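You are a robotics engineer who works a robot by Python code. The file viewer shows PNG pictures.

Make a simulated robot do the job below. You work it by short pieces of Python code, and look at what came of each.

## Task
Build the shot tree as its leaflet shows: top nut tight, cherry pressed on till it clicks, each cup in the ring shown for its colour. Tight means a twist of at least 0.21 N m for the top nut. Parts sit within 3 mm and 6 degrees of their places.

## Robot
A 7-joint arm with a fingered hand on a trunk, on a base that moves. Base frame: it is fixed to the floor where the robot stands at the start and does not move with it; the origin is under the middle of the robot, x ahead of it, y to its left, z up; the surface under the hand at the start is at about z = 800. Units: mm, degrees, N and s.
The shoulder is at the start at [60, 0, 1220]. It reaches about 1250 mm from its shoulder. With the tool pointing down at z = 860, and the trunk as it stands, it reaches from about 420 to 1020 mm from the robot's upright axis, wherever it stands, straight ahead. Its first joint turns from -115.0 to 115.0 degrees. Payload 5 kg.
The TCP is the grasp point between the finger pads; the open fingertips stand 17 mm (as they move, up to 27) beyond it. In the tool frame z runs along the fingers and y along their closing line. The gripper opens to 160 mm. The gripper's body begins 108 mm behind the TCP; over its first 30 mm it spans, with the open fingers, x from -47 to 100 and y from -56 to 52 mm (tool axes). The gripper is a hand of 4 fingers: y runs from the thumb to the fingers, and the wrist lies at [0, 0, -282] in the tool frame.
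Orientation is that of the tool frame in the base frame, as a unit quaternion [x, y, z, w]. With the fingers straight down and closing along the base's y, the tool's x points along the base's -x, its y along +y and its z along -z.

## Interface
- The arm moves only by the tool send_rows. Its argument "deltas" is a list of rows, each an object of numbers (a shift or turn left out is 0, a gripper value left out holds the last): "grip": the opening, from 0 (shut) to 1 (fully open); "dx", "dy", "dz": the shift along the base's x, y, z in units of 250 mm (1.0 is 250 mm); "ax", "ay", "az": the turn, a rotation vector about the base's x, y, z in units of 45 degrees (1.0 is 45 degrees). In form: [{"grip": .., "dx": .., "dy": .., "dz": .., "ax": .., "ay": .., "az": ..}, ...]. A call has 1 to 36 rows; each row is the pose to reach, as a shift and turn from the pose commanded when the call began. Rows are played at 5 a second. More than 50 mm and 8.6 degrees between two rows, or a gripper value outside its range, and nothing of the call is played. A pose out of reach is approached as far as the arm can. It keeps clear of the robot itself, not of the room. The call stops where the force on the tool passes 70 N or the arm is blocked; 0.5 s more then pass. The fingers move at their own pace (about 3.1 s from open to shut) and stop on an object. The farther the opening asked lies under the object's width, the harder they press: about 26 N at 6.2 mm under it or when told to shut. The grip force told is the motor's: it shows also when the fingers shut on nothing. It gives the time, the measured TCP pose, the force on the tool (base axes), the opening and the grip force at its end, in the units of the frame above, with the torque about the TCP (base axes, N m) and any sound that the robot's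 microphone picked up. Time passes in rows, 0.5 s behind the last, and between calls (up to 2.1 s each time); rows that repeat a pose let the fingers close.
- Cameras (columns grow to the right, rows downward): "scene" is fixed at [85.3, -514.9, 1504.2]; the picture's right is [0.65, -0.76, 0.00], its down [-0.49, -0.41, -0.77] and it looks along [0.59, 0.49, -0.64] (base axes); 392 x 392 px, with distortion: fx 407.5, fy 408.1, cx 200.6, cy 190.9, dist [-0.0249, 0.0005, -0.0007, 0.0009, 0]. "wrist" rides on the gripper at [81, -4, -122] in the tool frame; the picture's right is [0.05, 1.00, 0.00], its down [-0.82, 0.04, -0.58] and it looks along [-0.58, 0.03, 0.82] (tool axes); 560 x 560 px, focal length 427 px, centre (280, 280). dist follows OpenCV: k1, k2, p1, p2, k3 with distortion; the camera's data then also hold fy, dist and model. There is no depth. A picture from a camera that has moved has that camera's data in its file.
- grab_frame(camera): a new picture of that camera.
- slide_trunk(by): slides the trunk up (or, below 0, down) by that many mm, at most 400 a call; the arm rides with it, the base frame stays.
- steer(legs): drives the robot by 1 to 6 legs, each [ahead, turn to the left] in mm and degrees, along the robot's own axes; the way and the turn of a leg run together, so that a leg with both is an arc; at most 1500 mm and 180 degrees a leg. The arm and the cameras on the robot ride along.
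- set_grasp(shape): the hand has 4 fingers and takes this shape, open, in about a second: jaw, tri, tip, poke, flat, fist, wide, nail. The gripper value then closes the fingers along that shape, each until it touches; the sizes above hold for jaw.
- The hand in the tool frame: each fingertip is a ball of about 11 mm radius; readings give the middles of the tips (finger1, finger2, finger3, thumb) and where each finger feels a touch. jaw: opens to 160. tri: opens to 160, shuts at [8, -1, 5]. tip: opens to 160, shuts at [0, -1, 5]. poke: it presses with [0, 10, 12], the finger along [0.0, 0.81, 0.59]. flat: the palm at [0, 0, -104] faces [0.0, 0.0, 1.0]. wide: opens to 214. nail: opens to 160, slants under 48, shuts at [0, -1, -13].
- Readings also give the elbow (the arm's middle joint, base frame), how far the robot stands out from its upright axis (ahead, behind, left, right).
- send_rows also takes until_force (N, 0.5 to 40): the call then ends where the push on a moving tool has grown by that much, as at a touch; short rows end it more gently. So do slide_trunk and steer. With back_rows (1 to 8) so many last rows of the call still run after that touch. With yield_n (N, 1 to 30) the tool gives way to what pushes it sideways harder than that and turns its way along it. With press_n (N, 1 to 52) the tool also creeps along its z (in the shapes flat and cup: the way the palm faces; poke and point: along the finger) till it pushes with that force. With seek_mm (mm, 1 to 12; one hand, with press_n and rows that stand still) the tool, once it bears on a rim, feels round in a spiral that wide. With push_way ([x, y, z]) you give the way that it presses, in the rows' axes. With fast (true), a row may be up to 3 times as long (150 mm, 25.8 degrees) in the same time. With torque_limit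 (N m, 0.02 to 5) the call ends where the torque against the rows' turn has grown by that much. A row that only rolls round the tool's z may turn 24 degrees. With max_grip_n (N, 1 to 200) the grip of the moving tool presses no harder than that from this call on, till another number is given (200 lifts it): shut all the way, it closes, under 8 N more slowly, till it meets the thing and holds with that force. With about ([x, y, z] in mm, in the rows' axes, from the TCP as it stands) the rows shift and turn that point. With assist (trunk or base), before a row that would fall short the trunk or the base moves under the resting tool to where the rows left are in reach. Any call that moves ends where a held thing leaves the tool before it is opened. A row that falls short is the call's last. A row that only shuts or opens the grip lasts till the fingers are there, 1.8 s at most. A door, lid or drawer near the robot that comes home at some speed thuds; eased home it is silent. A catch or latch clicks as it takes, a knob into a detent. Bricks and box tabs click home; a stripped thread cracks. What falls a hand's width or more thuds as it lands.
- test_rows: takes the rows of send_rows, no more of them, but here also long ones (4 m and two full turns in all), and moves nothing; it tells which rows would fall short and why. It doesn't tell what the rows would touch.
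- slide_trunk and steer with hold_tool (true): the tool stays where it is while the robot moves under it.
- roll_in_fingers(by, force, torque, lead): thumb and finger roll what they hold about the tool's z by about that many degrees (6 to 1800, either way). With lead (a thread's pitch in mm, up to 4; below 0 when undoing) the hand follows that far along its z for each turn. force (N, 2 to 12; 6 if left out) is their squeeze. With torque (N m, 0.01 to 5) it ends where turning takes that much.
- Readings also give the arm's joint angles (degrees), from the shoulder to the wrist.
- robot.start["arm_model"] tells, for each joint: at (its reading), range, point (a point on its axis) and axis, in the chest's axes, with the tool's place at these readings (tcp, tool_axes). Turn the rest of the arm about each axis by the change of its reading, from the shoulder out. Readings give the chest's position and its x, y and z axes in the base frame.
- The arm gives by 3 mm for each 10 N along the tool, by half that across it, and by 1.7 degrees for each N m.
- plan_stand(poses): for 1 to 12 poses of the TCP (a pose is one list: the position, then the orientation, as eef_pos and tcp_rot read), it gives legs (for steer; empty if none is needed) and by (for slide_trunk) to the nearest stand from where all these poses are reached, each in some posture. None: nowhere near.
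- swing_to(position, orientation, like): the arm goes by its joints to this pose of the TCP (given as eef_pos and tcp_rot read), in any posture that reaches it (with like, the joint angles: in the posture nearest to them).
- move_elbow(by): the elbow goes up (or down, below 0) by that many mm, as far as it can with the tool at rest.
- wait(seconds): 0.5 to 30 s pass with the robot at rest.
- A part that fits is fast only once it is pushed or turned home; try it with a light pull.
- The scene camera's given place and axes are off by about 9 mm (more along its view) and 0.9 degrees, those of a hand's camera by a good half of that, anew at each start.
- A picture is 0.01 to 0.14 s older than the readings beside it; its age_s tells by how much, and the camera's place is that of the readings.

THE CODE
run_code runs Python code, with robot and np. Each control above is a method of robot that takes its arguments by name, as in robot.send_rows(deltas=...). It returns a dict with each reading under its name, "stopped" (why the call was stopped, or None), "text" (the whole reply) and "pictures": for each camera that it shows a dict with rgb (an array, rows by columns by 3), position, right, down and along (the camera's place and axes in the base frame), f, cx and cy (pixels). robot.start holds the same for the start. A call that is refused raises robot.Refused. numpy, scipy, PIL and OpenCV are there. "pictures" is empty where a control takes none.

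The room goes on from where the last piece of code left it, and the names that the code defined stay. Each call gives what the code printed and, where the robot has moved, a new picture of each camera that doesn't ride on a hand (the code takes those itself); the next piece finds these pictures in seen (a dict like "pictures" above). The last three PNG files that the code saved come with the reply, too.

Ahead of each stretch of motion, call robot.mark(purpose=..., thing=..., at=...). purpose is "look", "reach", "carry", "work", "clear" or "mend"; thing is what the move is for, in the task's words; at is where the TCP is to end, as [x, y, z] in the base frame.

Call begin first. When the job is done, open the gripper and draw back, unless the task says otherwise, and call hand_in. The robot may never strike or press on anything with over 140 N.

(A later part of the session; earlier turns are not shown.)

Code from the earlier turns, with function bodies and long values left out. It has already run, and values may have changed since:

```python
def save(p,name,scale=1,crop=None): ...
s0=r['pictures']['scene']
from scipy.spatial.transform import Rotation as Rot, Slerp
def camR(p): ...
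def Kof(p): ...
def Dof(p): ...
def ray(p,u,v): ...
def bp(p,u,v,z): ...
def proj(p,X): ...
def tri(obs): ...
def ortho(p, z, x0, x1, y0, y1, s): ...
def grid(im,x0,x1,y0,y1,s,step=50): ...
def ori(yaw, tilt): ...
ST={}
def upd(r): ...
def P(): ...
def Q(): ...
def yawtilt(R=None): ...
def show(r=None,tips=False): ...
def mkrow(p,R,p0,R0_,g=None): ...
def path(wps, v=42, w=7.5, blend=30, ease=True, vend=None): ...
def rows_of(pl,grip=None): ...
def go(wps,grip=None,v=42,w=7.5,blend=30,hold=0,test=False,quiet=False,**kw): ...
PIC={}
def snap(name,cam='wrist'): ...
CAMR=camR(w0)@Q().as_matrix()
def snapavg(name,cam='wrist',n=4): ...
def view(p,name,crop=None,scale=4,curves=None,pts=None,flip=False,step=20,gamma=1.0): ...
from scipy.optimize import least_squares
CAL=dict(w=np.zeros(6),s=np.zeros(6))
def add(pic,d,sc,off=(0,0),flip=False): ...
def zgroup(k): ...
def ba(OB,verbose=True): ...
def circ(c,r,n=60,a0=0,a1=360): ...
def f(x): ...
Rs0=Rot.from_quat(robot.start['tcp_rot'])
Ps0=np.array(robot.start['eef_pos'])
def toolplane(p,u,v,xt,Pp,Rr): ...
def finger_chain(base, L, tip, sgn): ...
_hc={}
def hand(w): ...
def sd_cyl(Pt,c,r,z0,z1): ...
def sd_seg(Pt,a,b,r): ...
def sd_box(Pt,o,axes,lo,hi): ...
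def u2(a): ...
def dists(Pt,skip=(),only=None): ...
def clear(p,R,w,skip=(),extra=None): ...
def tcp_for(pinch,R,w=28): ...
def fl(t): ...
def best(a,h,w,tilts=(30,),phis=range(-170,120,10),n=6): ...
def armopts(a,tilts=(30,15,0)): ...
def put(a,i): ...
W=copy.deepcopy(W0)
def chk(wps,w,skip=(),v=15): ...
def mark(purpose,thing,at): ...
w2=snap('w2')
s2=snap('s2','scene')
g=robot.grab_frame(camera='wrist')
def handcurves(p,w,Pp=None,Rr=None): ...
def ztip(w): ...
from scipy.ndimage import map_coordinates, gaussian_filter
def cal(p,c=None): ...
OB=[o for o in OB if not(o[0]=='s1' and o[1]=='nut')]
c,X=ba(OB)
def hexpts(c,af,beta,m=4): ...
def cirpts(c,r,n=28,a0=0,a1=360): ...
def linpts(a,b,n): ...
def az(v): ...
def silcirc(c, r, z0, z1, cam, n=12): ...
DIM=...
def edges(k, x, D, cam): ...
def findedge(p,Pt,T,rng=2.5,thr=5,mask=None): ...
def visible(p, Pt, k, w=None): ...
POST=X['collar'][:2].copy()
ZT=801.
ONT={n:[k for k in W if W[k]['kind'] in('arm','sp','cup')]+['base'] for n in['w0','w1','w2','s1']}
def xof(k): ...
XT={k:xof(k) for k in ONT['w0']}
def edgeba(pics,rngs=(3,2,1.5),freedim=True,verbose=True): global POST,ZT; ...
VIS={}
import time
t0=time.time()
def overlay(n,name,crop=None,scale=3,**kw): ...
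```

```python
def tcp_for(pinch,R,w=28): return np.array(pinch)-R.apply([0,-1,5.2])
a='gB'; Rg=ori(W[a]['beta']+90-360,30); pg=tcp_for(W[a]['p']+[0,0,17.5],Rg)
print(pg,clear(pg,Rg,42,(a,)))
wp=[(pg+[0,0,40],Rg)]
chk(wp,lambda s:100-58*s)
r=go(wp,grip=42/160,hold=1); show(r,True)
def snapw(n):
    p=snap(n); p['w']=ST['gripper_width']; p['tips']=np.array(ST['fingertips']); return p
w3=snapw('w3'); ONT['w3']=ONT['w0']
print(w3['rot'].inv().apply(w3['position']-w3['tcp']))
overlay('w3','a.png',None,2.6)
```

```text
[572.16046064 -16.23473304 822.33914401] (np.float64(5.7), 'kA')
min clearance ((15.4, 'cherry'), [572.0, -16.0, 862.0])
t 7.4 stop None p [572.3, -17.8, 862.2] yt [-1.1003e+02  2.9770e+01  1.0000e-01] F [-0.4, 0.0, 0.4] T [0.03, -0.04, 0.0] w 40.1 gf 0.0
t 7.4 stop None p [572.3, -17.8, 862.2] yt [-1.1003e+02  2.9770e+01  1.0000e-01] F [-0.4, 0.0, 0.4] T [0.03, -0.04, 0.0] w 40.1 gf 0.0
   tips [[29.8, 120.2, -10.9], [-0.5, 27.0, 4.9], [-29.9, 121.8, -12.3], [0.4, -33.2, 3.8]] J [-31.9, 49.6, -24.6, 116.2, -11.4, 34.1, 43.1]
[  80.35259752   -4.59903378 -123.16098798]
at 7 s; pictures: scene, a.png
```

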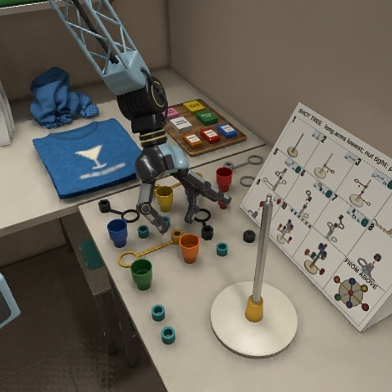

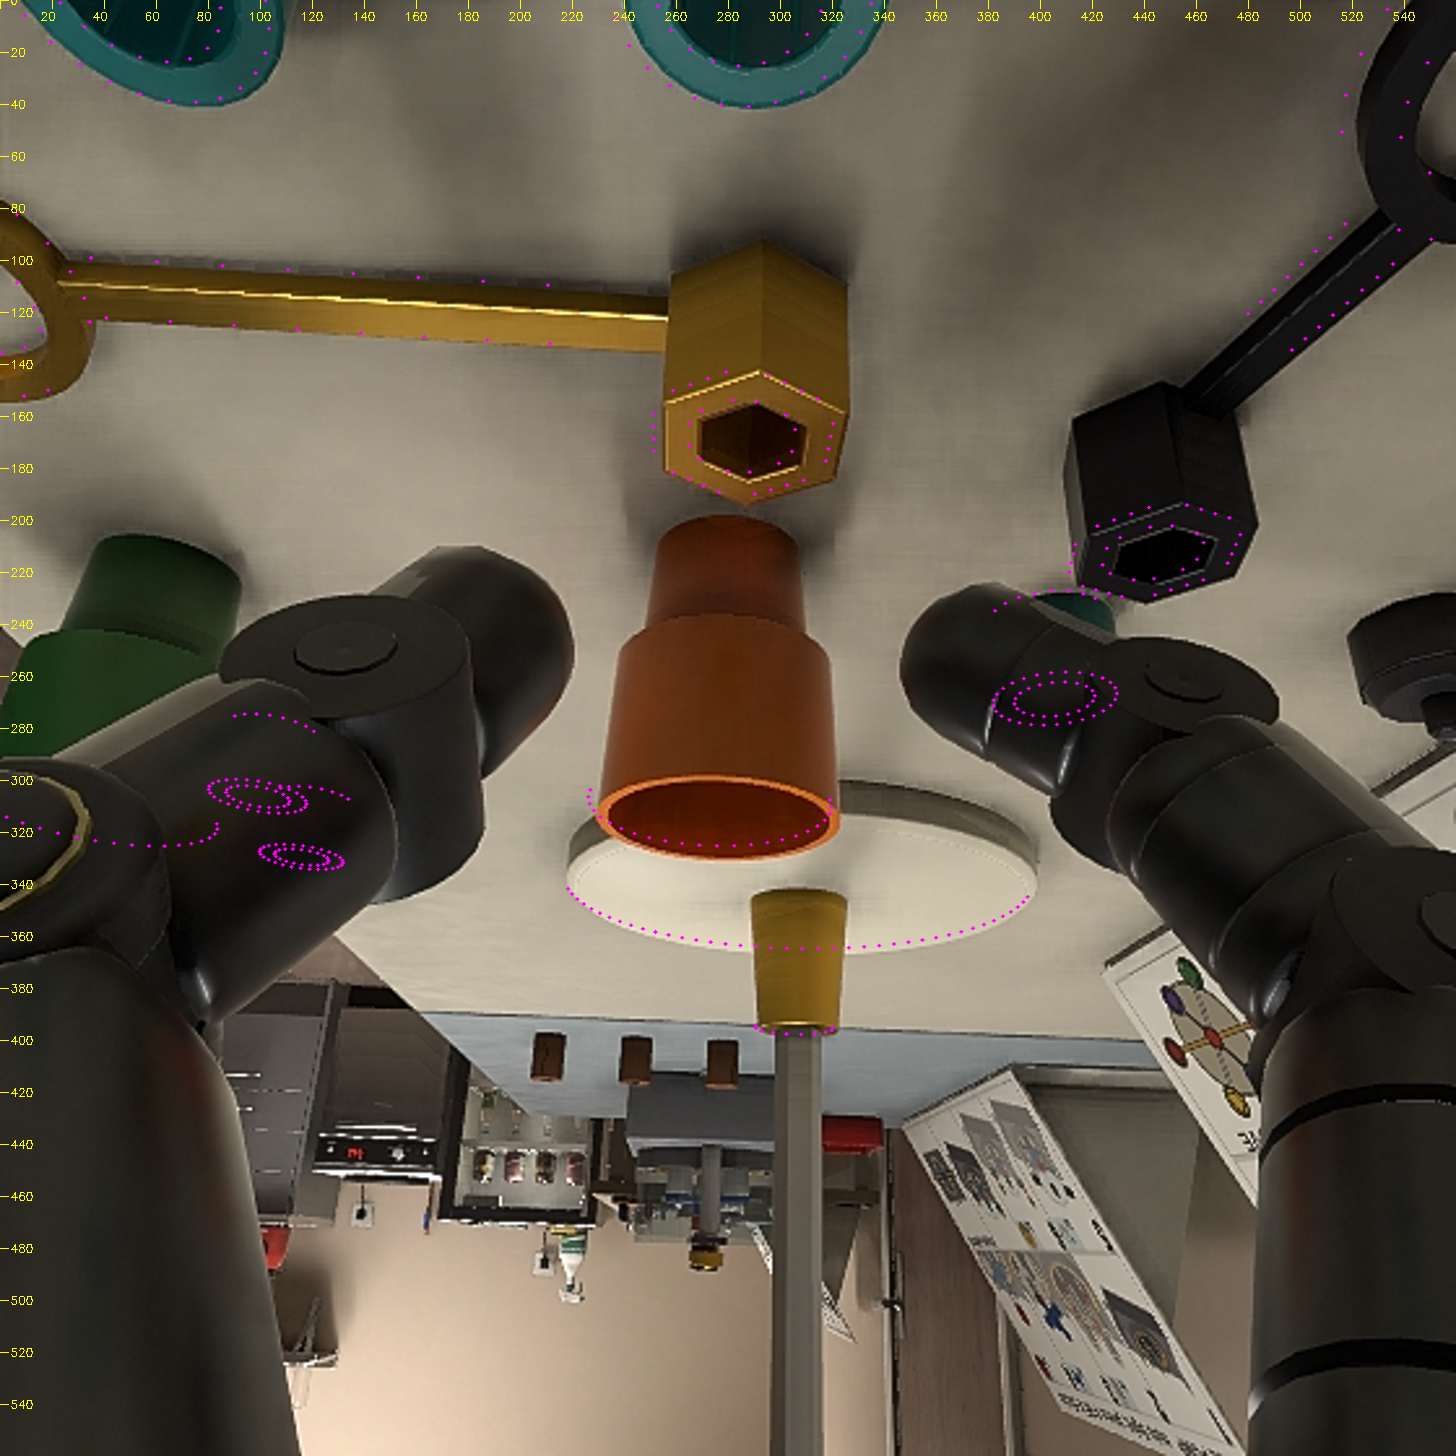

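```python
from scipy.ndimage import spline_filter
from scipy.sparse import lil_matrix
_pf={}
def findedge(p,Pt,T,rng=2.5,thr=5,mask=None):
    uv=proj(p,Pt); t=proj(p,Pt+T*.2)-uv; t/=np.linalg.norm(t,axis=1)[:,None]+1e-9; n=np.c_[-t[:,1],t[:,0]]
    front=((Pt-p['position'])@p['along'])>30
    q,ok=edge2d(p,uv,n,rng,thr); return q,n,ok&front
def edge2d(p,uv,n,rng,thr=5):
    t=np.c_[n[:,1],-n[:,0]]; s=np.arange(-rng-.75,rng+.76,.25); key=id(p['rgb'])
    if key not in _pf:
        im=255*(p['rgb']/255.)**0.8; _pf[key]=(p['rgb'],[spline_filter(im[...,c_],3,mode='mirror') for c_ in range(3)])
    F=_pf[key][1]; prof=0
    for dt in(-.7,0,.7):
        S=np.clip(uv[:,None]+t[:,None]*dt+n[:,None]*s[None,:,None]-0.5,0,len(p['rgb'])-1)
        prof=prof+np.stack([map_coordinates(f_,[S[...,1],S[...,0]],order=3,mode='mirror',prefilter=False) for f_ in F],-1)/3
    g=np.linalg.norm(prof[:,4:]-prof[:,:-4],axis=2)/np.sqrt(3); sg=s[2:-2]
    pk=np.zeros_like(g,bool); pk[:,1:-1]=(g[:,1:-1]>=g[:,:-2])&(g[:,1:-1]>=g[:,2:])
    j=np.argmax(g*pk*np.exp(-(sg/(rng*.9))**2),1); i=np.arange(len(j)); j=np.clip(j,1,len(sg)-2)
    a,b,c_=g[i,j-1],g[i,j],g[i,j+1]; off=sg[j]+.25*np.clip(.5*(a-c_)/(a-2*b+c_-1e-9),-1,1)
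    ok=pk[i,j]&(b>thr)&(uv.min(1)>2)&(uv.max(1)<len(p['rgb'])-2)
    return uv+n*off[:,None],ok
OFF={}
def calo(n,c=None,o=None):
    q=cal(PIC[n],c); o=OFF.get(n,np.zeros(6)) if o is None else o
    q['position']=q['position']+o[:3]; q['right'],q['down'],q['along']=Rot.from_rotvec(np.radians(o[3:])).apply(camR(q)); return q
def edgeba(pics,rngs=(3,2,1.5),so=(.5,.07)):
    global POST,ZT
    names=sorted({k for n in pics for k in ONT[n]}); dk=list(DIM); wp=[n for n in pics if 'dist' not in PIC[n]]
    for rng in rngs:
        M=[]
        for n in pics:
            p=calo(n)
            for k in ONT[n]:
                Pt,T=edges(k,XT[k],DIM,p['position']); uv=proj(p,Pt)
                if not((uv.min(1)>0)&(uv.max(1)<len(p['rgb']))).any(): continue
                if (n,k) not in VIS: VIS[n,k]=visible(p,Pt,k)
                q,nn,ok=findedge(p,Pt,T,rng*(.6 if 'dist' in p else 1)); ok&=VIS[n,k]
                if ok.sum()>5: M.append((n,k,p['position'],q[ok],nn[ok],ok))
        i1=12+len(dk); i2=i1+3*len(names)
        x0=np.r_[CAL['w'],CAL['s'],[DIM[k] for k in dk],np.concatenate([XT[k] for k in names]),np.concatenate([OFF.get(n,np.zeros(6)) for n in wp])]
        def un(x): return dict(w=x[:6],s=x[6:12]),dict(zip(dk,x[12:i1])),dict(zip(names,x[i1:i2].reshape(-1,3))),dict(zip(wp,x[i2:].reshape(-1,6)))
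        pw=np.r_[[1/3]*3,[1/.35]*3,[1/6]*3,[1/.55]*3,[.2]*(i2-12),np.tile([1/so[0]]*3+[1/so[1]]*3,len(wp))]; pm=np.r_[np.zeros(12),x0[12:i2],np.zeros(6*len(wp))]
        x=x0.copy()
        for it in range(4):
            c,D,XX,O=un(x); Hs=np.diag(pw**2); gs=pw**2*(x-pm); st={}
            cams={}
            for n in pics:
                idx=list(range(6,12)) if n not in wp else list(range(6))+list(range(i2+6*wp.index(n),i2+6*wp.index(n)+6))
                L=[]
                for j in idx:
                    y=x.copy(); y[j]+=1e-3; c2,_,_,O2=un(y); L.append((j,calo(n,c2,O2.get(n,np.zeros(6)))))
                cams[n]=(calo(n,c,O.get(n,np.zeros(6))),L)
            for n,k,cam,q,nn,ok in M:
                p,L=cams[n]; Pt=edges(k,XX[k],D,cam)[0][ok]; res=lambda p_,Pt_:((proj(p_,Pt_)-q)*nn).sum(1)/.3
                r=res(p,Pt); J=np.zeros((len(r),len(x))); st.setdefault(n,[]).append(r*.3)
                for j,p2 in L: J[:,j]=(res(p2,Pt)-r)/1e-3
                kind='base' if k=='base' else W[k]['kind']
                use=dict(arm=['zt','hubH','hubAF','holeAF','ringR','ringr','th','barW','L'+k[0]],sp=['zt','spH','spR','spr'],cup=['zt','cupH','cupR'],base=['zt','baseR','baseH','colH','colR'])[kind]
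                for d_ in use: J[:,12+dk.index(d_)]=(res(p,edges(k,XX[k],dict(D,**{d_:D[d_]+1e-3}),cam)[0][ok])-r)/1e-3
                for j in range(3): J[:,i1+3*names.index(k)+j]=(res(p,edges(k,XX[k]+np.eye(3)[j]*1e-3,D,cam)[0][ok])-r)/1e-3
                w_=1/(1+(r/(rng*.9))**2)*min(1,20/len(r))**.5; Hs+=J.T@(J*w_[:,None]); gs+=J.T@(r*w_)
            x=x-np.linalg.solve(Hs,gs)
        c,D,XX,O=un(x); CAL.update(c); DIM.update(D); XT.update(XX); OFF.update(O)
    sd=np.sqrt(np.diag(np.linalg.inv(Hs)))
    print('cal',np.round(x[:12],2),'\nsd',np.round(sd[:13],2)); print({k:round(float(v),2) for k,v in DIM.items()})
    for n,v in st.items(): print(n,len(np.concatenate(v)),round(float(np.median(np.abs(np.concatenate(v)))),2),np.round(OFF.get(n,0),2))
    ZT=DIM['zt']
    for k in names:
        if k=='base': POST=XT[k][:2].copy()
        elif W[k].get('on_table',True):
            W[k]['p']=np.r_[XT[k][:2],ZT]
            if W[k]['kind']=='arm': W[k]['beta']=XT[k][2]
def overlay(n,name,crop=None,scale=3,**kw):
    p=calo(n); view(p,name,crop,scale,pts=np.vstack([proj(p,edges(k,XT[k],DIM,p['position'])[0]) for k in ONT[n]]).clip(-50,700),**kw)
DIM['cupH']=58; DIM['cupR']=23
OFF['w3']=np.r_[-1.5*w3['right'],0,0,0]
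t0=time.time(); edgeba(['w0','w1','w2','w3','s1'],rngs=(3,2,1.5,1.5)); print(time.time()-t0)
for k in XT: print(k,np.round(XT[k],1))
def fitcirc(p,c,r,a0,a1):
    x=np.r_[c,r]
    for rng in(4,2,1.5):
        a=np.radians(np.linspace(a0,a1,30)); n=np.c_[np.cos(a),np.sin(a)]; q,ok=edge2d(p,x[:2]+n*x[2],n,rng,3)
        x=least_squares(lambda y:np.linalg.norm(q[ok]-y[:2],axis=1)-y[2],x,loss='cauchy',f_scale=.3).x
    return x
ft=fitcirc(w3,(378.5,256.5),32,130,262); tt=fitcirc(w3,(181.5,249),39,-85,40); print(ft,tt)
def toolcam(c=None):
    c=c or CAL; q=dict(w3); q['position']=CAMT0+c['w'][:3]; q['right'],q['down'],q['along']=Rot.from_rotvec(np.radians(c['w'][3:])).as_matrix()@CAMR; return q
CAMT0=np.mean([PIC[n]['rot'].inv().apply(PIC[n]['position']-PIC[n]['tcp']) for n in['w0','w1','w2','w3']],0); print(CAMT0)
tc=toolcam()
for x_,R_ in((ft,11),(tt,13)):
    d=ray(tc,x_[0],x_[1]); o=tc['position']; print('at x=0',o+d*(0-o[0])/d[0],'radius',x_[2]/427*((0-o[0])/d[0])*(d@tc['along'])**1.5)
overlay('w3','a.png',(150,0,560,410),3.5)
```

```text
cal [-4.09 -1.95  2.8  -0.05  0.38  0.33  1.22  2.86 -3.35 -1.37  0.57  0.08] 
sd [0.54 0.51 1.6  0.05 0.11 0.09 1.67 1.68 2.07 0.04 0.11 0.09 1.62]
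{'zt': 800.15, 'hubH': 23.57, 'hubAF': 25.79, 'holeAF': 14.67, 'ringR': 23.56, 'ringr': 17.83, 'th': 4.22, 'barW': 7.39, 'spH': 19.62, 'spR': 12.92, 'spr': 8.45, 'cupH': 56.45, 'cupR': 22.51, 'Lg': 125.44, 'Le': 100.32, 'Lk': 75.25, 'baseR': 83.89, 'baseH': 11.92, 'colH': 59.48, 'colR': 13.55, 'postAF': 14.0}
w0 536 0.14 [ 0.22  0.03  0.19 -0.02 -0.02 -0.02]
w1 63 0.18 [-0.15  0.04 -0.06  0.01  0.03  0.06]
w2 332 0.11 [ 0.53  0.12  0.04 -0.11  0.01  0.  ]
w3 225 0.24 [-0.62 -0.21 -0.15  0.09 -0.04 -0.04]
s1 844 0.15 0
8.070284366607666
yellow [635.3  84.9   0. ]
purple [709.1  54.9  -0. ]
red [798.4  19.9   0. ]
orange [546.  -80.9  -0. ]
green [425.9 -54.7   0. ]
blue [475.2  79.5  -0. ]
S1 [531.1  57.3  -0. ]
S2 [588.   40.4  -0. ]
S3 [ 609.  -123.5   -0. ]
S4 [ 392.9 -133.4    0. ]
S5 [ 370.  -183.1    0. ]
gA [661.  144.8 -14.2]
gB [570.4 -18.9 159.6]
eA [874.1  62.6 -17.2]
eB [962.5 -47.3 159.6]
kA [627.1 -64.2  51.3]
kB [529.1 202.4 -70.4]
base [ 510.3 -280.8   -0. ]
[376.14831264 256.52158459  29.69960299] [183.64358106 249.93247601  37.01533188]
[  80.77391099   -5.07080183 -122.85833003]
at x=0 [ 0.         29.11786908  5.53712163] radius 10.132834766318487
at x=0 [  0.         -36.81007457   3.41845838] radius 12.346802154109083
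at 7 s; pictures: a.png
```

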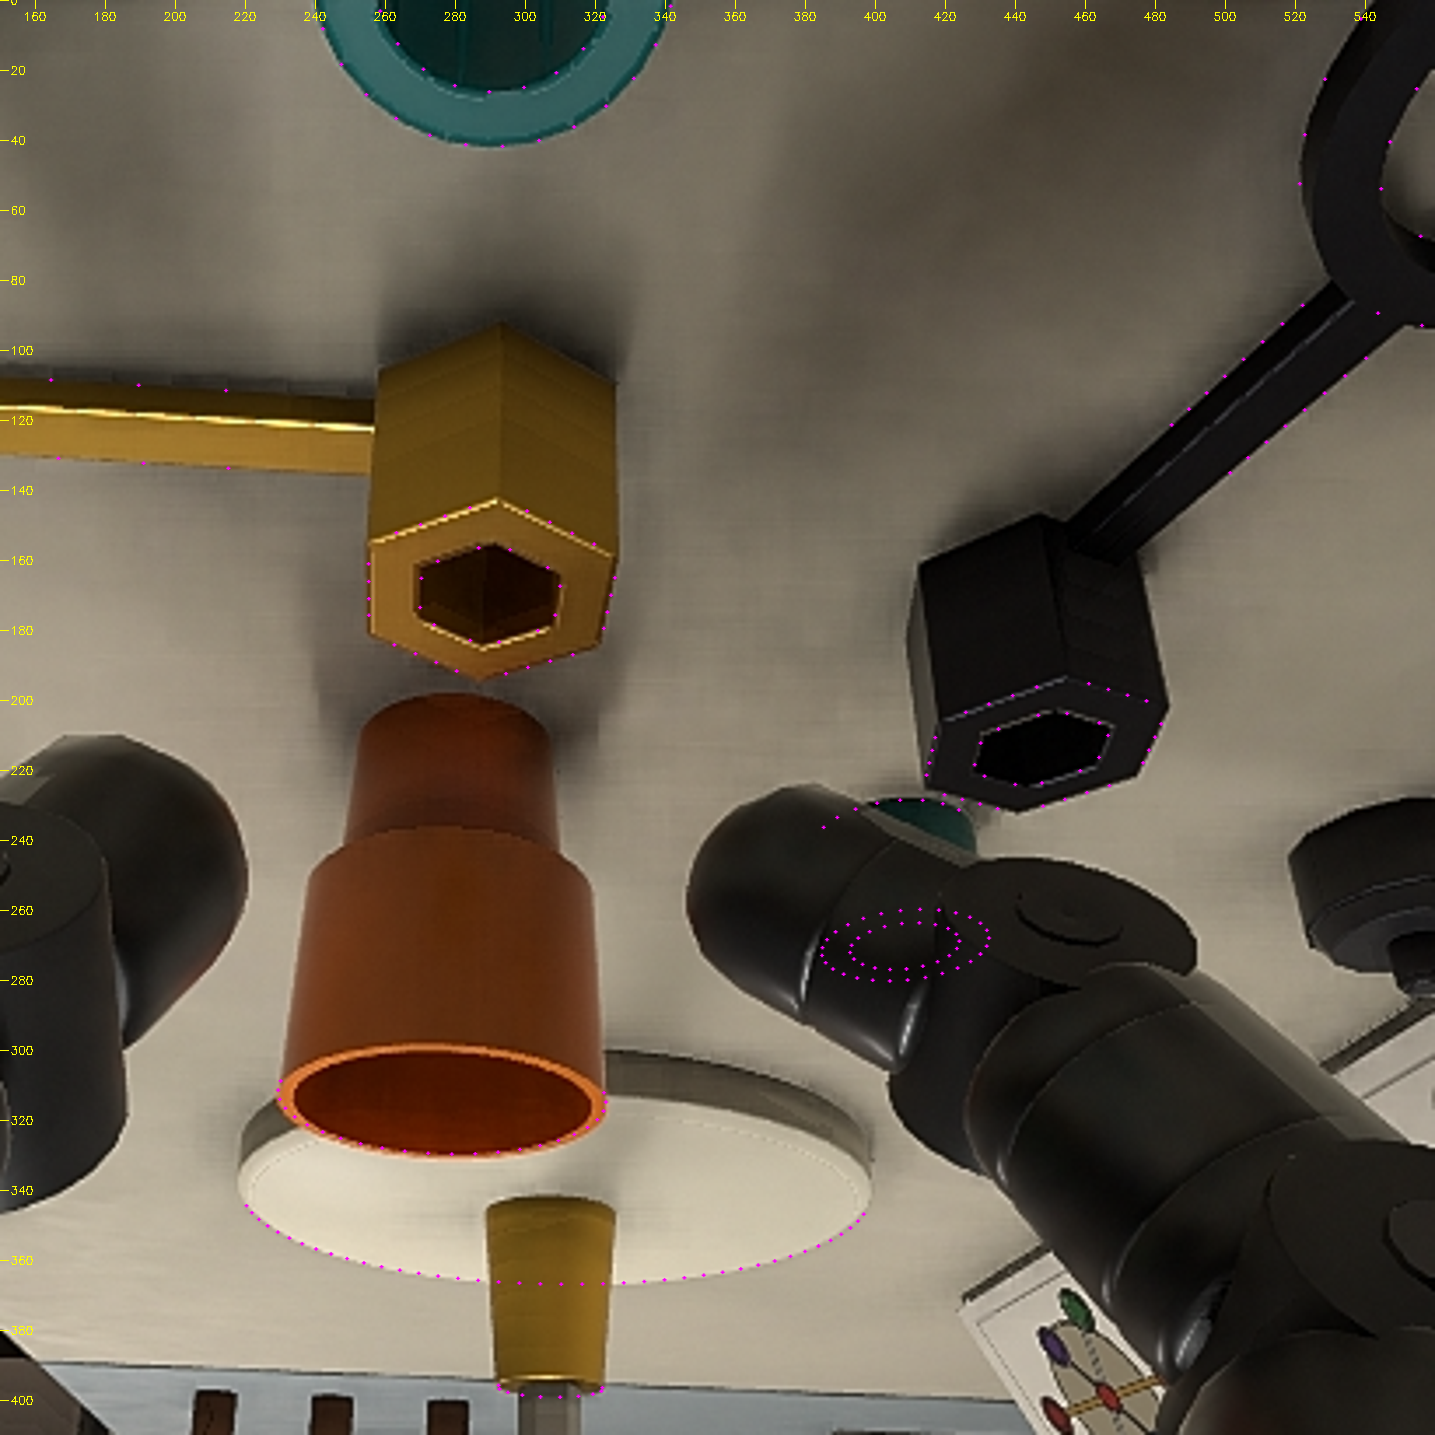

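```python
def CT(): return CAMT0+CAL['w'][:3]+[0,1.5,0]
def CRm(): return Rot.from_rotvec(np.radians(CAL['w'][3:])).as_matrix()@CAMR
def eff(n):
    p=calo(n); R=Rot.from_matrix(camR(p).T@CRm()); return p['position']-R.apply(CT()),R
def toolcam():
    q=dict(w3); q['position']=CT(); q['right'],q['down'],q['along']=CRm(); return q
def rebase(n):
    # take the pose seen in picture n as the present one
    p,R=eff(n); print('rebase by',np.round(p-P(),2)); ST['eef_pos']=list(p); ST['tcp_rot']=list(R.as_quat())
rebase('w3')
a='gB'; Rg=ori(W[a]['beta']+90-360,30); pg=tcp_for(W[a]['p']+[0,0,17.5],Rg); print(pg-P())
r=go([(pg,Rg)],v=20,until_force=5); 
w4=snapw('w4'); ONT['w4']=ONT['w0']; print(eff('w4')[0]-pg)
overlay('w4','a.png',None,2.4)
```

```text
rebase by [-1.44 -0.05  0.18]
[  1.35566243   1.05171305 -40.2279804 ]
t 9.8 stop stopped in row 4: the force on the tool changed by as much as was asked; the commanded pose now lies on the row's line, as far along as the tool got p [574.7, -14.9, 825.6] yt [-110.43   30.3    -0.3 ] F [0.5, 0.0, 0.9] T [0.01, 0.04, -0.03] w 42.5 gf 0.1
    touch: [-, -, -, [7.8, -37.6, 19.0]]
    stopped in row 4: the force on the tool changed by as much as was asked; the commanded pose now lies on the row's line, as far along as the tool got
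[1.20014221 1.41995958 2.54893347]
at 10 s; pictures: scene, a.png
```

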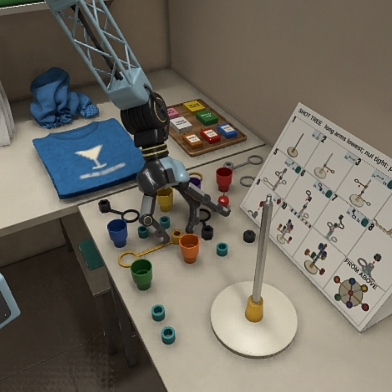

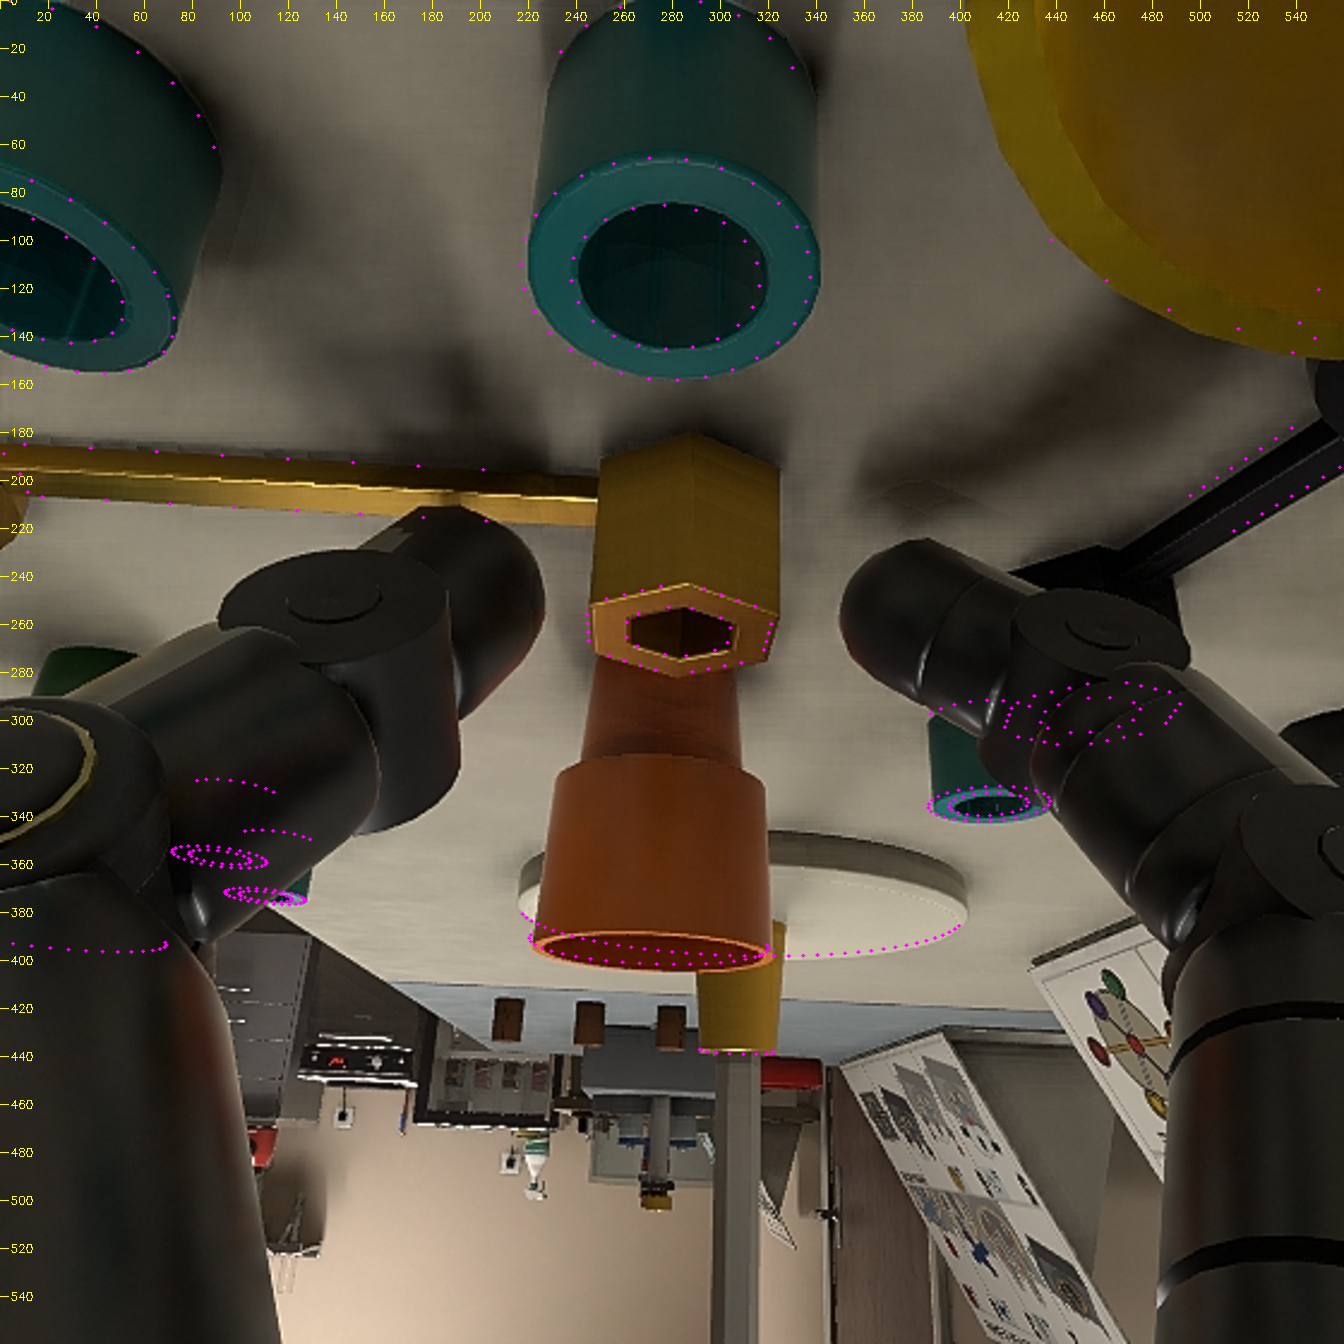

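```python
def grip(g,n=1,**kw):
    r=upd(robot.send_rows(deltas=[dict(grip=g)]*n,**kw)); show(r,True); return r
r=grip(0,max_grip_n=10)
w5=snapw('w5'); ONT['w5']=ONT['w0']
view(w5,'a.png',(120,140,440,340),4)
```

```text
t 11.5 stop None p [575.1, -14.8, 825.8] yt [-110.4    30.37   -0.21] F [0.0, 1.4, -0.8] T [0.01, -0.02, 0.01] w 22.9 gf 4.4
    mean force: [-0.1, 0.13, 1.29]
    touch: [-, [0.3, 12.9, 5.7], -, [1.3, -13.5, 4.1]]
   tips [[30.0, 114.6, -6.7], [0.0, 22.4, 5.4], [-30.2, 110.9, -4.0], [-1.4, -23.3, 3.9]] J [-31.4, 54.2, -23.6, 114.0, -10.4, 32.8, 44.0]
at 11 s; pictures: scene, a.png
```

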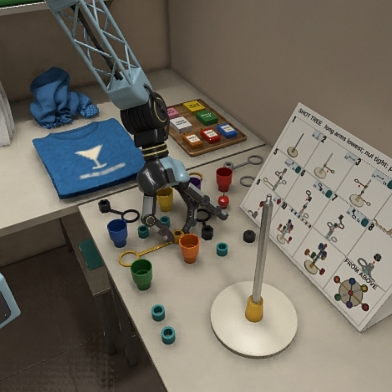

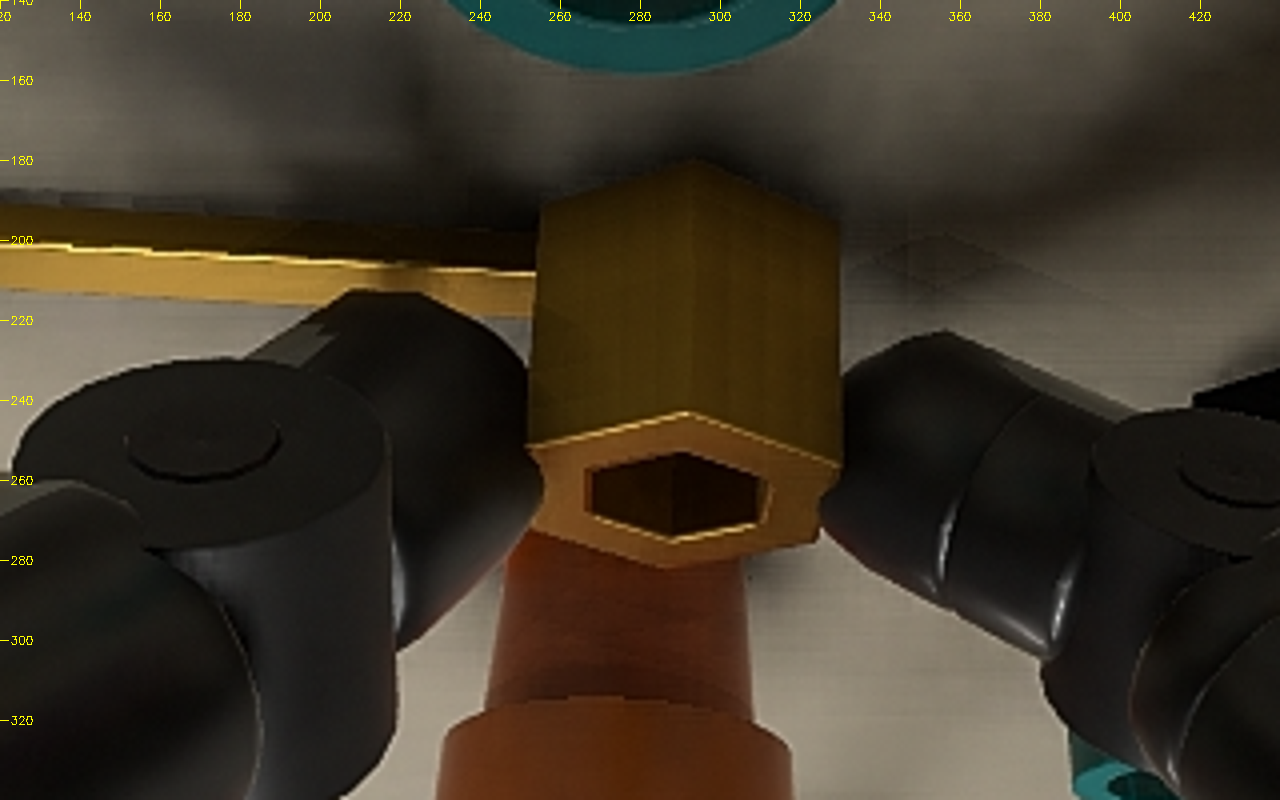

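```python
HELD={}
def take(k,pose=None):
    p,R=pose or (P(),Q()); o=W.pop(k); HELD.clear(); HELD.update(k=k,o=o,t=R.inv().apply(o['p']-p),R=R.inv()*Rot.from_euler('z',o.get('beta',yawtilt(R)[0]),degrees=True))
def heldspheres():
    if not HELD: return np.zeros((0,4))
    o=HELD['o']; k=o['kind']
    if k=='arm': S=[[0,0,12,15]]+[[x,0,2,4] for x in range(20,o['L']-20,8)]+[[o['L']+20*np.cos(a),20*np.sin(a),2,4] for a in np.linspace(0,6.28,14)]
    elif k=='cup': S=[[0,0,14,15],[0,0,38,23]]+[[19*np.cos(a),19*np.sin(a),z,4] for a in np.linspace(0,6.28,12) for z in(26,54)]
    else: S=[[0,0,12,15]]
    S=np.array(S,float); S[:,:3]=HELD['R'].apply(S[:,:3])+HELD['t']; return S
def clear(p,R,w,skip=(),held=True):
    H=hand(w); H=np.vstack([H,heldspheres()]) if held else H
    Pt=p+R.apply(H[:,:3]); D=dists(Pt,[s for s in skip]); m={k:(d-H[:,3]).min() for k,d in D.items() if k not in skip}; k=min(m,key=m.get); return round(float(m[k]),1),k
def chk(wps,w,skip=(),v=10,blend=30,prof=False):
    pl=path(wps,v=v,w=2,blend=blend); m=[(clear(p,R,w(s) if callable(w) else w,skip),np.round(p).tolist()) for p,R,s in pl]
    by={}
    for (d,k),p in m:
        if k not in by or d<by[k][0]: by[k]=(d,p)
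    print('clearances',sorted(by.items(),key=lambda z:z[1][0])[:4])
def pose_for(bottom,Rpart):
    R=Rpart*HELD['R'].inv(); return np.array(bottom)-R.apply(HELD['t']),R
def Rz(a): return Rot.from_euler('z',a,degrees=True)
W['gB']['p']=W['gB']['p']+0.9*Q().apply([0,1,0])
take('gB',eff('w5')); print(HELD)
B0=-111.0; ZTOP=1117
pt,Rt=pose_for(np.r_[POST,ZTOP+13],Rz(B0)); print(pt,yawtilt(Rt))
wp=[(P()+[0,0,90],Q()),([545,-150,1130],ori(-55,30)),(pt+[8,40,14],Rt),(pt,Rt)]
chk(wp,26); go(wp,test=True)
mark('carry','first long (gold) arm',np.r_[pt[:2],pt[2]-(ZTOP+13-860)])
r=go(wp); show(r,True)
w6=snapw('w6'); s6=snap('s6','scene'); s6['w']=26
view(w6,'a.png',None,2.4); view(s6,'b.png',(200,100,392,260),7)
```

```text
{'k': 'gB', 'o': {'kind': 'arm', 'p': array([571.21484284, -19.20325508, 800.14586828]), 'beta': np.float64(159.60189508461488), 'L': 125}, 't': array([ 8.48074761, -0.96294472, 23.68123006]), 'R': Rotation.from_matrix(array([[-5.28720421e-04, -8.63423885e-01, -5.04478856e-01],
                            [-9.99999839e-01,  3.51438672e-04,  4.46559434e-04],
                            [-2.08276702e-04,  5.04479010e-01, -8.63423931e-01]]))}
[ 506.33811793 -278.29925669 1154.72572861] [-2.102e+01  3.030e+01  3.000e-02]
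clearances [('post', (9.0, [506.0, -278.0, 1155.0])), ('blue', (9.5, [575.0, -15.0, 850.0])), ('cherry', (9.9, [575.0, -15.0, 831.0])), ('green', (47.0, [573.0, -23.0, 928.0]))]
17 every row is in reach
fingertips at the last pose, as now bent (base frame): [[518.0, -162.0, 1145.0], [516.0, -259.0, 1149.0], [567.0, -184.0, 1172.0], [498.0, -302.0, 1150.0]]
t 16.1 stop None p [505.0, -278.7, 1154.2] yt [-20.96  30.38   0.2 ] F [-0.9, -0.9, -1.3] T [0.04, -0.03, 0.02] w 22.7 gf 4.9
    touch: [-, [-0.1, 13.2, 5.7], -, [0.1, -13.1, 3.5]]
t 16.1 stop None p [505.0, -278.7, 1154.2] yt [-20.96  30.38   0.2 ] F [-0.9, -0.9, -1.3] T [0.04, -0.03, 0.02] w 22.7 gf 4.9
    touch: [-, [-0.1, 13.2, 5.7], -, [0.1, -13.1, 3.5]]
   tips [[29.8, 100.6, 1.4], [0.0, 22.4, 5.4], [-29.9, 100.7, 1.3], [-1.4, -23.3, 3.9]] J [-25.4, 2.5, -62.7, 138.0, 42.1, 15.2, -144.0]
at 16 s; pictures: scene, a.png, b.png
```

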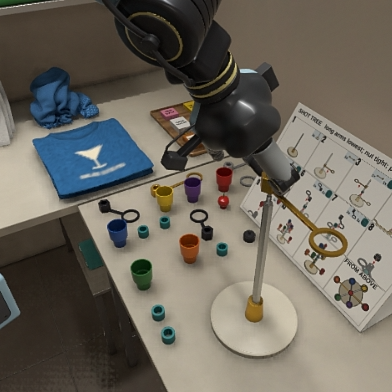

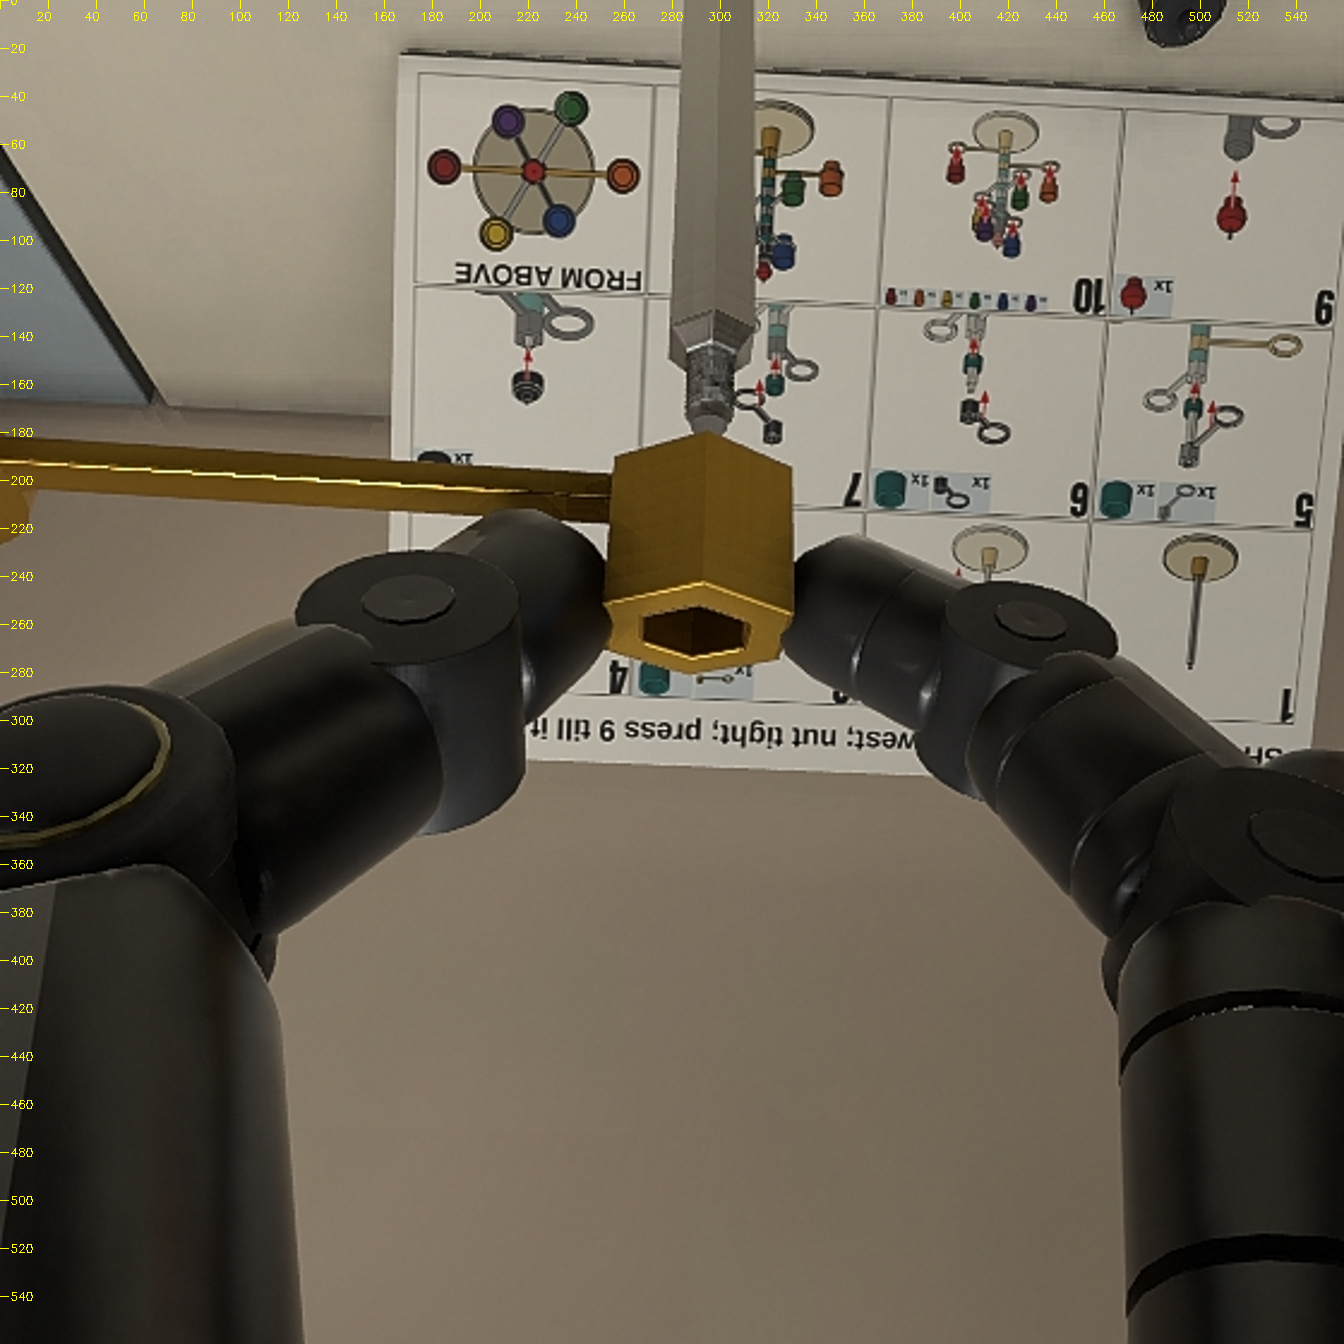

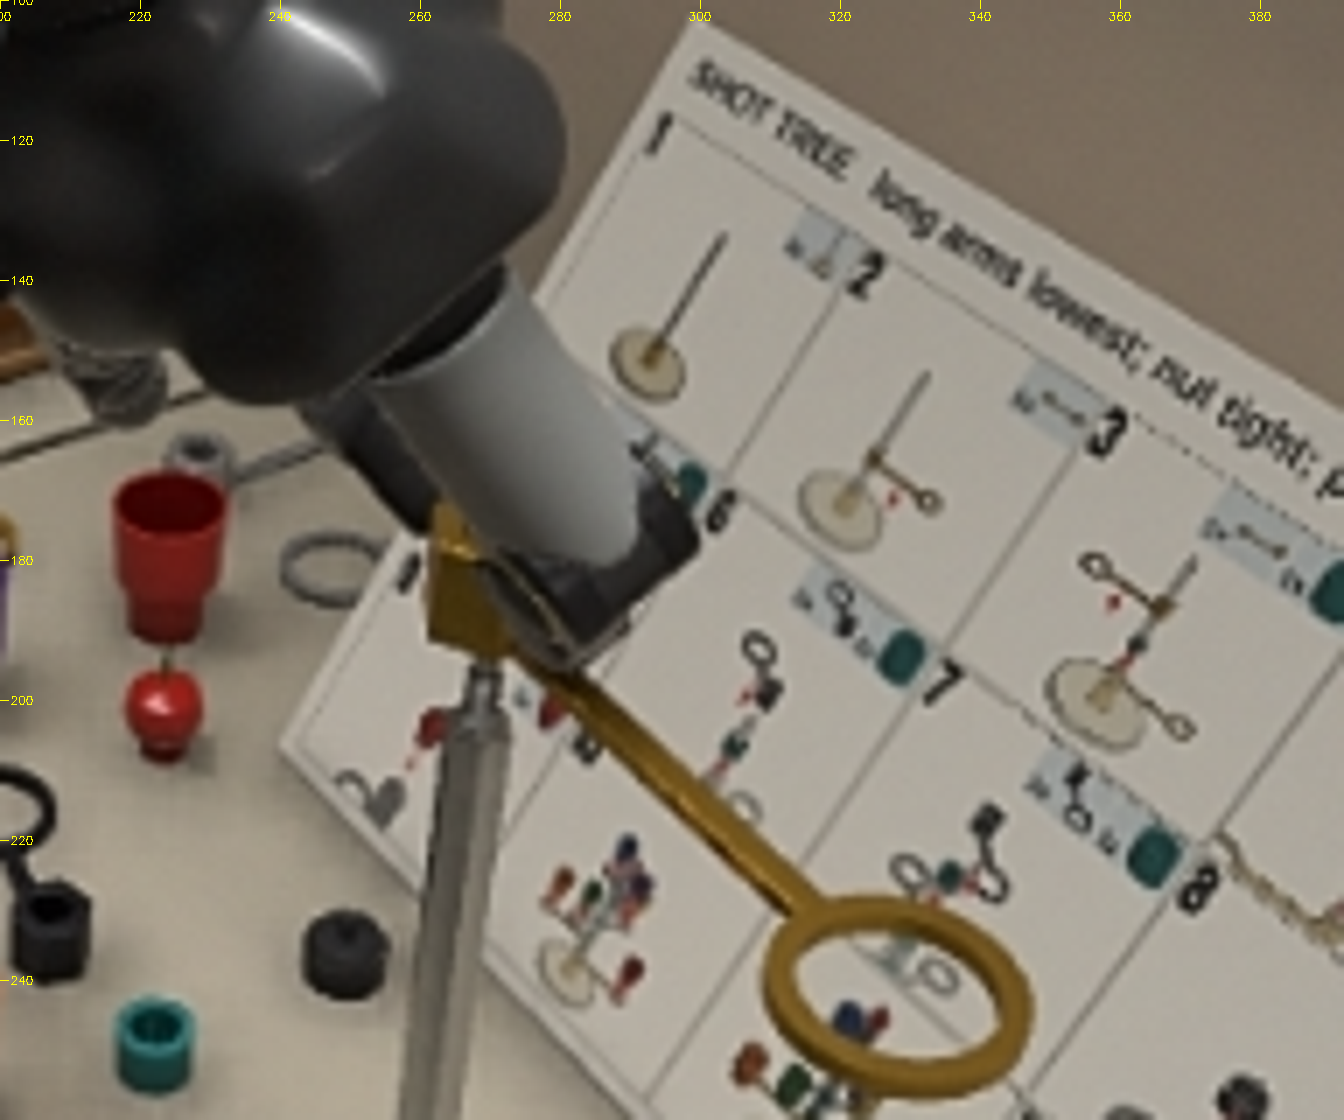

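```python
def part_edges(kind,L,camp):
    # edges in the part's own frame, camp = camera in that frame
    D=DIM; Z=np.array([0,0,1.]); o=np.zeros(3); E=[]; a=az(camp)
    if kind=='arm':
        E+=[hexpts(Z*D['hubH'],D['hubAF'],0),hexpts(Z*D['hubH'],D['holeAF'],0,3)]
        R=D['hubAF']/np.sqrt(3); vis=[(camp-u2(60*i)*D['hubAF']/2)@u2(60*i)>0 for i in range(6)]
        for i in range(6):
            v0,v1=R*u2(60*i-30),R*u2(60*i+30)
            if vis[i] and i>0: E.append(linpts(v0*.85+v1*.15,v0*.15+v1*.85,6))
            if vis[i] or vis[(i+1)%6]: E.append(linpts(v1+Z*(6 if i in(0,5) else 2),v1+Z*(D['hubH']-2),6))
        c=np.array([L,0,0.]); a=az(camp-c); E+=silcirc(c,D['ringR'],0,D['th'],camp)
        E+=[cirpts(c+Z*D['th'],D['ringr'],10,a-70,a+70),cirpts(c,D['ringr'],10,a+110,a+250)]
        for s in(-1,1):
            zz=0 if camp[1]*s>0 else D['th']; E.append(linpts(np.array([18,s*D['barW']/2,zz]),np.array([L-28,s*D['barW']/2,zz]),14))
    elif kind in('sp','cup'):
        if kind=='sp':
            E+=[cirpts(Z*D['spH'],D['spR'],36),cirpts(Z*D['spH'],D['spr'],28),cirpts(o,D['spR'],20,a-70,a+70)]; prof=[(D['spR'],1.5,D['spR'],D['spH']-1.5)]
        else:
            E+=[cirpts(Z*D['cupH'],D['cupR'],40),cirpts(o,CUP['r0'],20,a-70,a+70),cirpts(Z*CUP['hs'],CUP['r2'],20,a-70,a+70)]; prof=[(CUP['r2'],CUP['hs']+1,D['cupR'],D['cupH']-2)]
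        for r0,z0,r1,z1 in prof:
            for s in(-1,1):
                t=s*np.degrees(np.arccos(r0/np.hypot(*camp[:2]))); E.append(linpts(u2(a+t)*r0+Z*z0,u2(a+t)*r1+Z*z1,8))
    return np.vstack([e_[0] for e_ in E]),np.vstack([e_[1] for e_ in E])
def handmask(p,Pt,w,margin=0.):
    o=p['position']; d=o-Pt; L=np.linalg.norm(d,axis=1); d/=L[:,None]
    H=hand(w); H=H[:36] if 'dist' not in p else H; C=p['tcp']+p['rot'].apply(H[:,:3])
    v=C[None]-Pt[:,None]; t=np.clip((v*d[:,None]).sum(2),0,L[:,None]); return (np.linalg.norm(v-t[...,None]*d[:,None],axis=2)-H[None,:,3]).min(1)>margin
def fitpart(names,kind,L,p0,R0_,rngs=(6,4,2.5,1.5,1.5),prior=(3,3),soff=None):
    x=np.zeros(6); cams=[calo(n) for n in names]
    def pose(x): return p0+x[:3],Rot.from_rotvec(np.radians(x[3:]))*R0_
    for rng in rngs:
        M=[]; p,R=pose(x)
        for c in cams:
            E,T=part_edges(kind,L,R.inv().apply(c['position']-p)); Pt=p+R.apply(E)
            q,n,ok=findedge(c,Pt,R.apply(T),rng*(.5 if 'dist' in c else 1)+(.3 if 'dist' in c else 0),3); ok&=handmask(c,Pt,c.get('w',26),0.5 if 'dist' not in c else 3); M.append((c,E[ok],q[ok],n[ok]))
        def f(x):
            p,R=pose(x); return np.r_[np.concatenate([((proj(c,p+R.apply(E))-q)*n).sum(1)/(.4 if 'dist' not in c else .5) for c,E,q,n in M]),x[:3]/prior[0],x[3:]/prior[1]]
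        s=least_squares(f,x,loss='cauchy',f_scale=rng*.7); x=s.x
    p,R=pose(x); print('part fit: moved',np.round(x,2),'n',[len(m[1]) for m in M],'med',np.round(np.median(np.abs(s.fun[:-6]))*.4,2))
    return p,R,[proj(c,p+R.apply(E)) for c,E,q,n in M]
def post_edges(x,cam,z0,z1):
    c=np.r_[x[:2],0]; R=x[3]/np.sqrt(3); E=[]; Z=np.array([0,0,1.])
    vis=[(cam-c-u2(x[2]+60*i)*x[3]/2)@u2(x[2]+60*i)>0 for i in range(6)]
    return [i for i in range(6) if vis[i] or vis[(i+1)%6]]
def fitpost(obs,x0,rngs=(5,3,2,1.5),prior=(3,3,5,1)):
    x=np.array(x0,float)
    def pts(x,i,z0,z1): v=np.r_[x[:2],0]+x[3]/np.sqrt(3)*u2(x[2]+60*i+30); return linpts(v+[0,0,z0],v+[0,0,z1],25)
    for rng in rngs:
        M=[]
        for n,z0,z1 in obs:
            c=calo(n); I=post_edges(x,c['position'],z0,z1); us={i:proj(c,pts(x,i,z0,z1)[0])[12,0] for i in I}
            for i in I:
                sil=us[i] in(min(us.values()),max(us.values()))
                if not sil and ('dist' in c or min(abs(us[i]-us[j]) for j in I if j!=i)<3.5): continue
                Pt,T=pts(x,i,z0,z1); q,nn,ok=findedge(c,Pt,T,rng*(.5 if 'dist' in c else 1)+.2,2); ok&=handmask(c,Pt,c.get('w',160),2); M.append((c,i,z0,z1,q[ok],nn[ok],ok))
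        f=lambda x:np.r_[np.concatenate([((proj(c,pts(x,i,z0,z1)[0][ok])-q)*nn).sum(1)/.4 for c,i,z0,z1,q,nn,ok in M]),(x-x0)/prior]
        s=least_squares(f,x,loss='cauchy',f_scale=rng*.7); x=s.x
    print('post fit',np.round(x,2),[(len(m[4]),round(float(np.median(((proj(m[0],pts(x,*m[1:4])[0][m[6]])-m[4])*m[5]).sum(1))),2)) for m in M if len(m[4])])
    return x,np.vstack([proj(c,pts(x,i,z0,z1)[0][ok]) for c,i,z0,z1,q,nn,ok in M if 'dist' not in c and ok.any()] or [np.zeros((1,2))])
pe,Re=eff('w6'); print(pe,P())
w6['w']=s6['w']=25
p_,R_,uv=fitpart(['w6'],'arm',125.4,pe+Re.apply(HELD['t']),Re*HELD['R']); print(p_,R_.as_euler('ZYX',degrees=True))
p2,R2,uv2=fitpart(['w6','s6'],'arm',125.4,p_,R_); print(p2,R2.as_euler('ZYX',degrees=True))
xp,uvp=fitpost([('w6',1035,1092)],[*POST,B0,14])
xp2,uvp=fitpost([('w6',1035,1092),('s6',1000,1085)],xp)
for ob in [[('w2',870,1000),('s6',870,1000)],[('w3',870,950),('s6',870,950)]]: fitpost(ob,[*POST,B0,14])
view(w6,'a.png',(200,60,380,300),6,pts=np.vstack([uv2[0],uvp])); view(s6,'b.png',(240,160,360,270),9,pts=uv2[1])
```

```text
[ 503.26051713 -281.31401978 1153.75738374] [ 505.  -278.7 1154.2]
part fit: moved [-1.75  2.8   1.14  0.78  0.17  0.36] n [98] med 0.21
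[ 505.47629575 -280.97616689 1130.15889784] [-110.72578042    0.86627472   -0.5390781 ]
part fit: moved [ 0.23  0.01 -0.13  0.15 -0.14  0.35] n [97, 95] med 0.41
[ 505.70956494 -280.96305509 1130.02839942] [-110.37801059    1.04995312   -0.46284439]
post fit [ 509.87 -280.55 -105.41   14.82] [(25, -0.13), (25, -0.01), (25, 0.01)]
post fit [ 509.56 -281.18 -110.18   14.08] [(25, -0.0), (25, -0.03), (25, -0.01), (25, 0.04), (25, -0.02)]
post fit [ 510.   -281.01 -109.43   13.95] [(25, 0.01), (25, 0.0), (25, -0.02), (25, -0.01), (24, -0.02)]
post fit [ 510.07 -280.9  -109.78   13.87] [(25, 0.02), (25, -0.07), (25, 0.07), (25, 0.0), (25, -0.05), (24, 0.05)]
at 16 s; pictures: a.png, b.png
```

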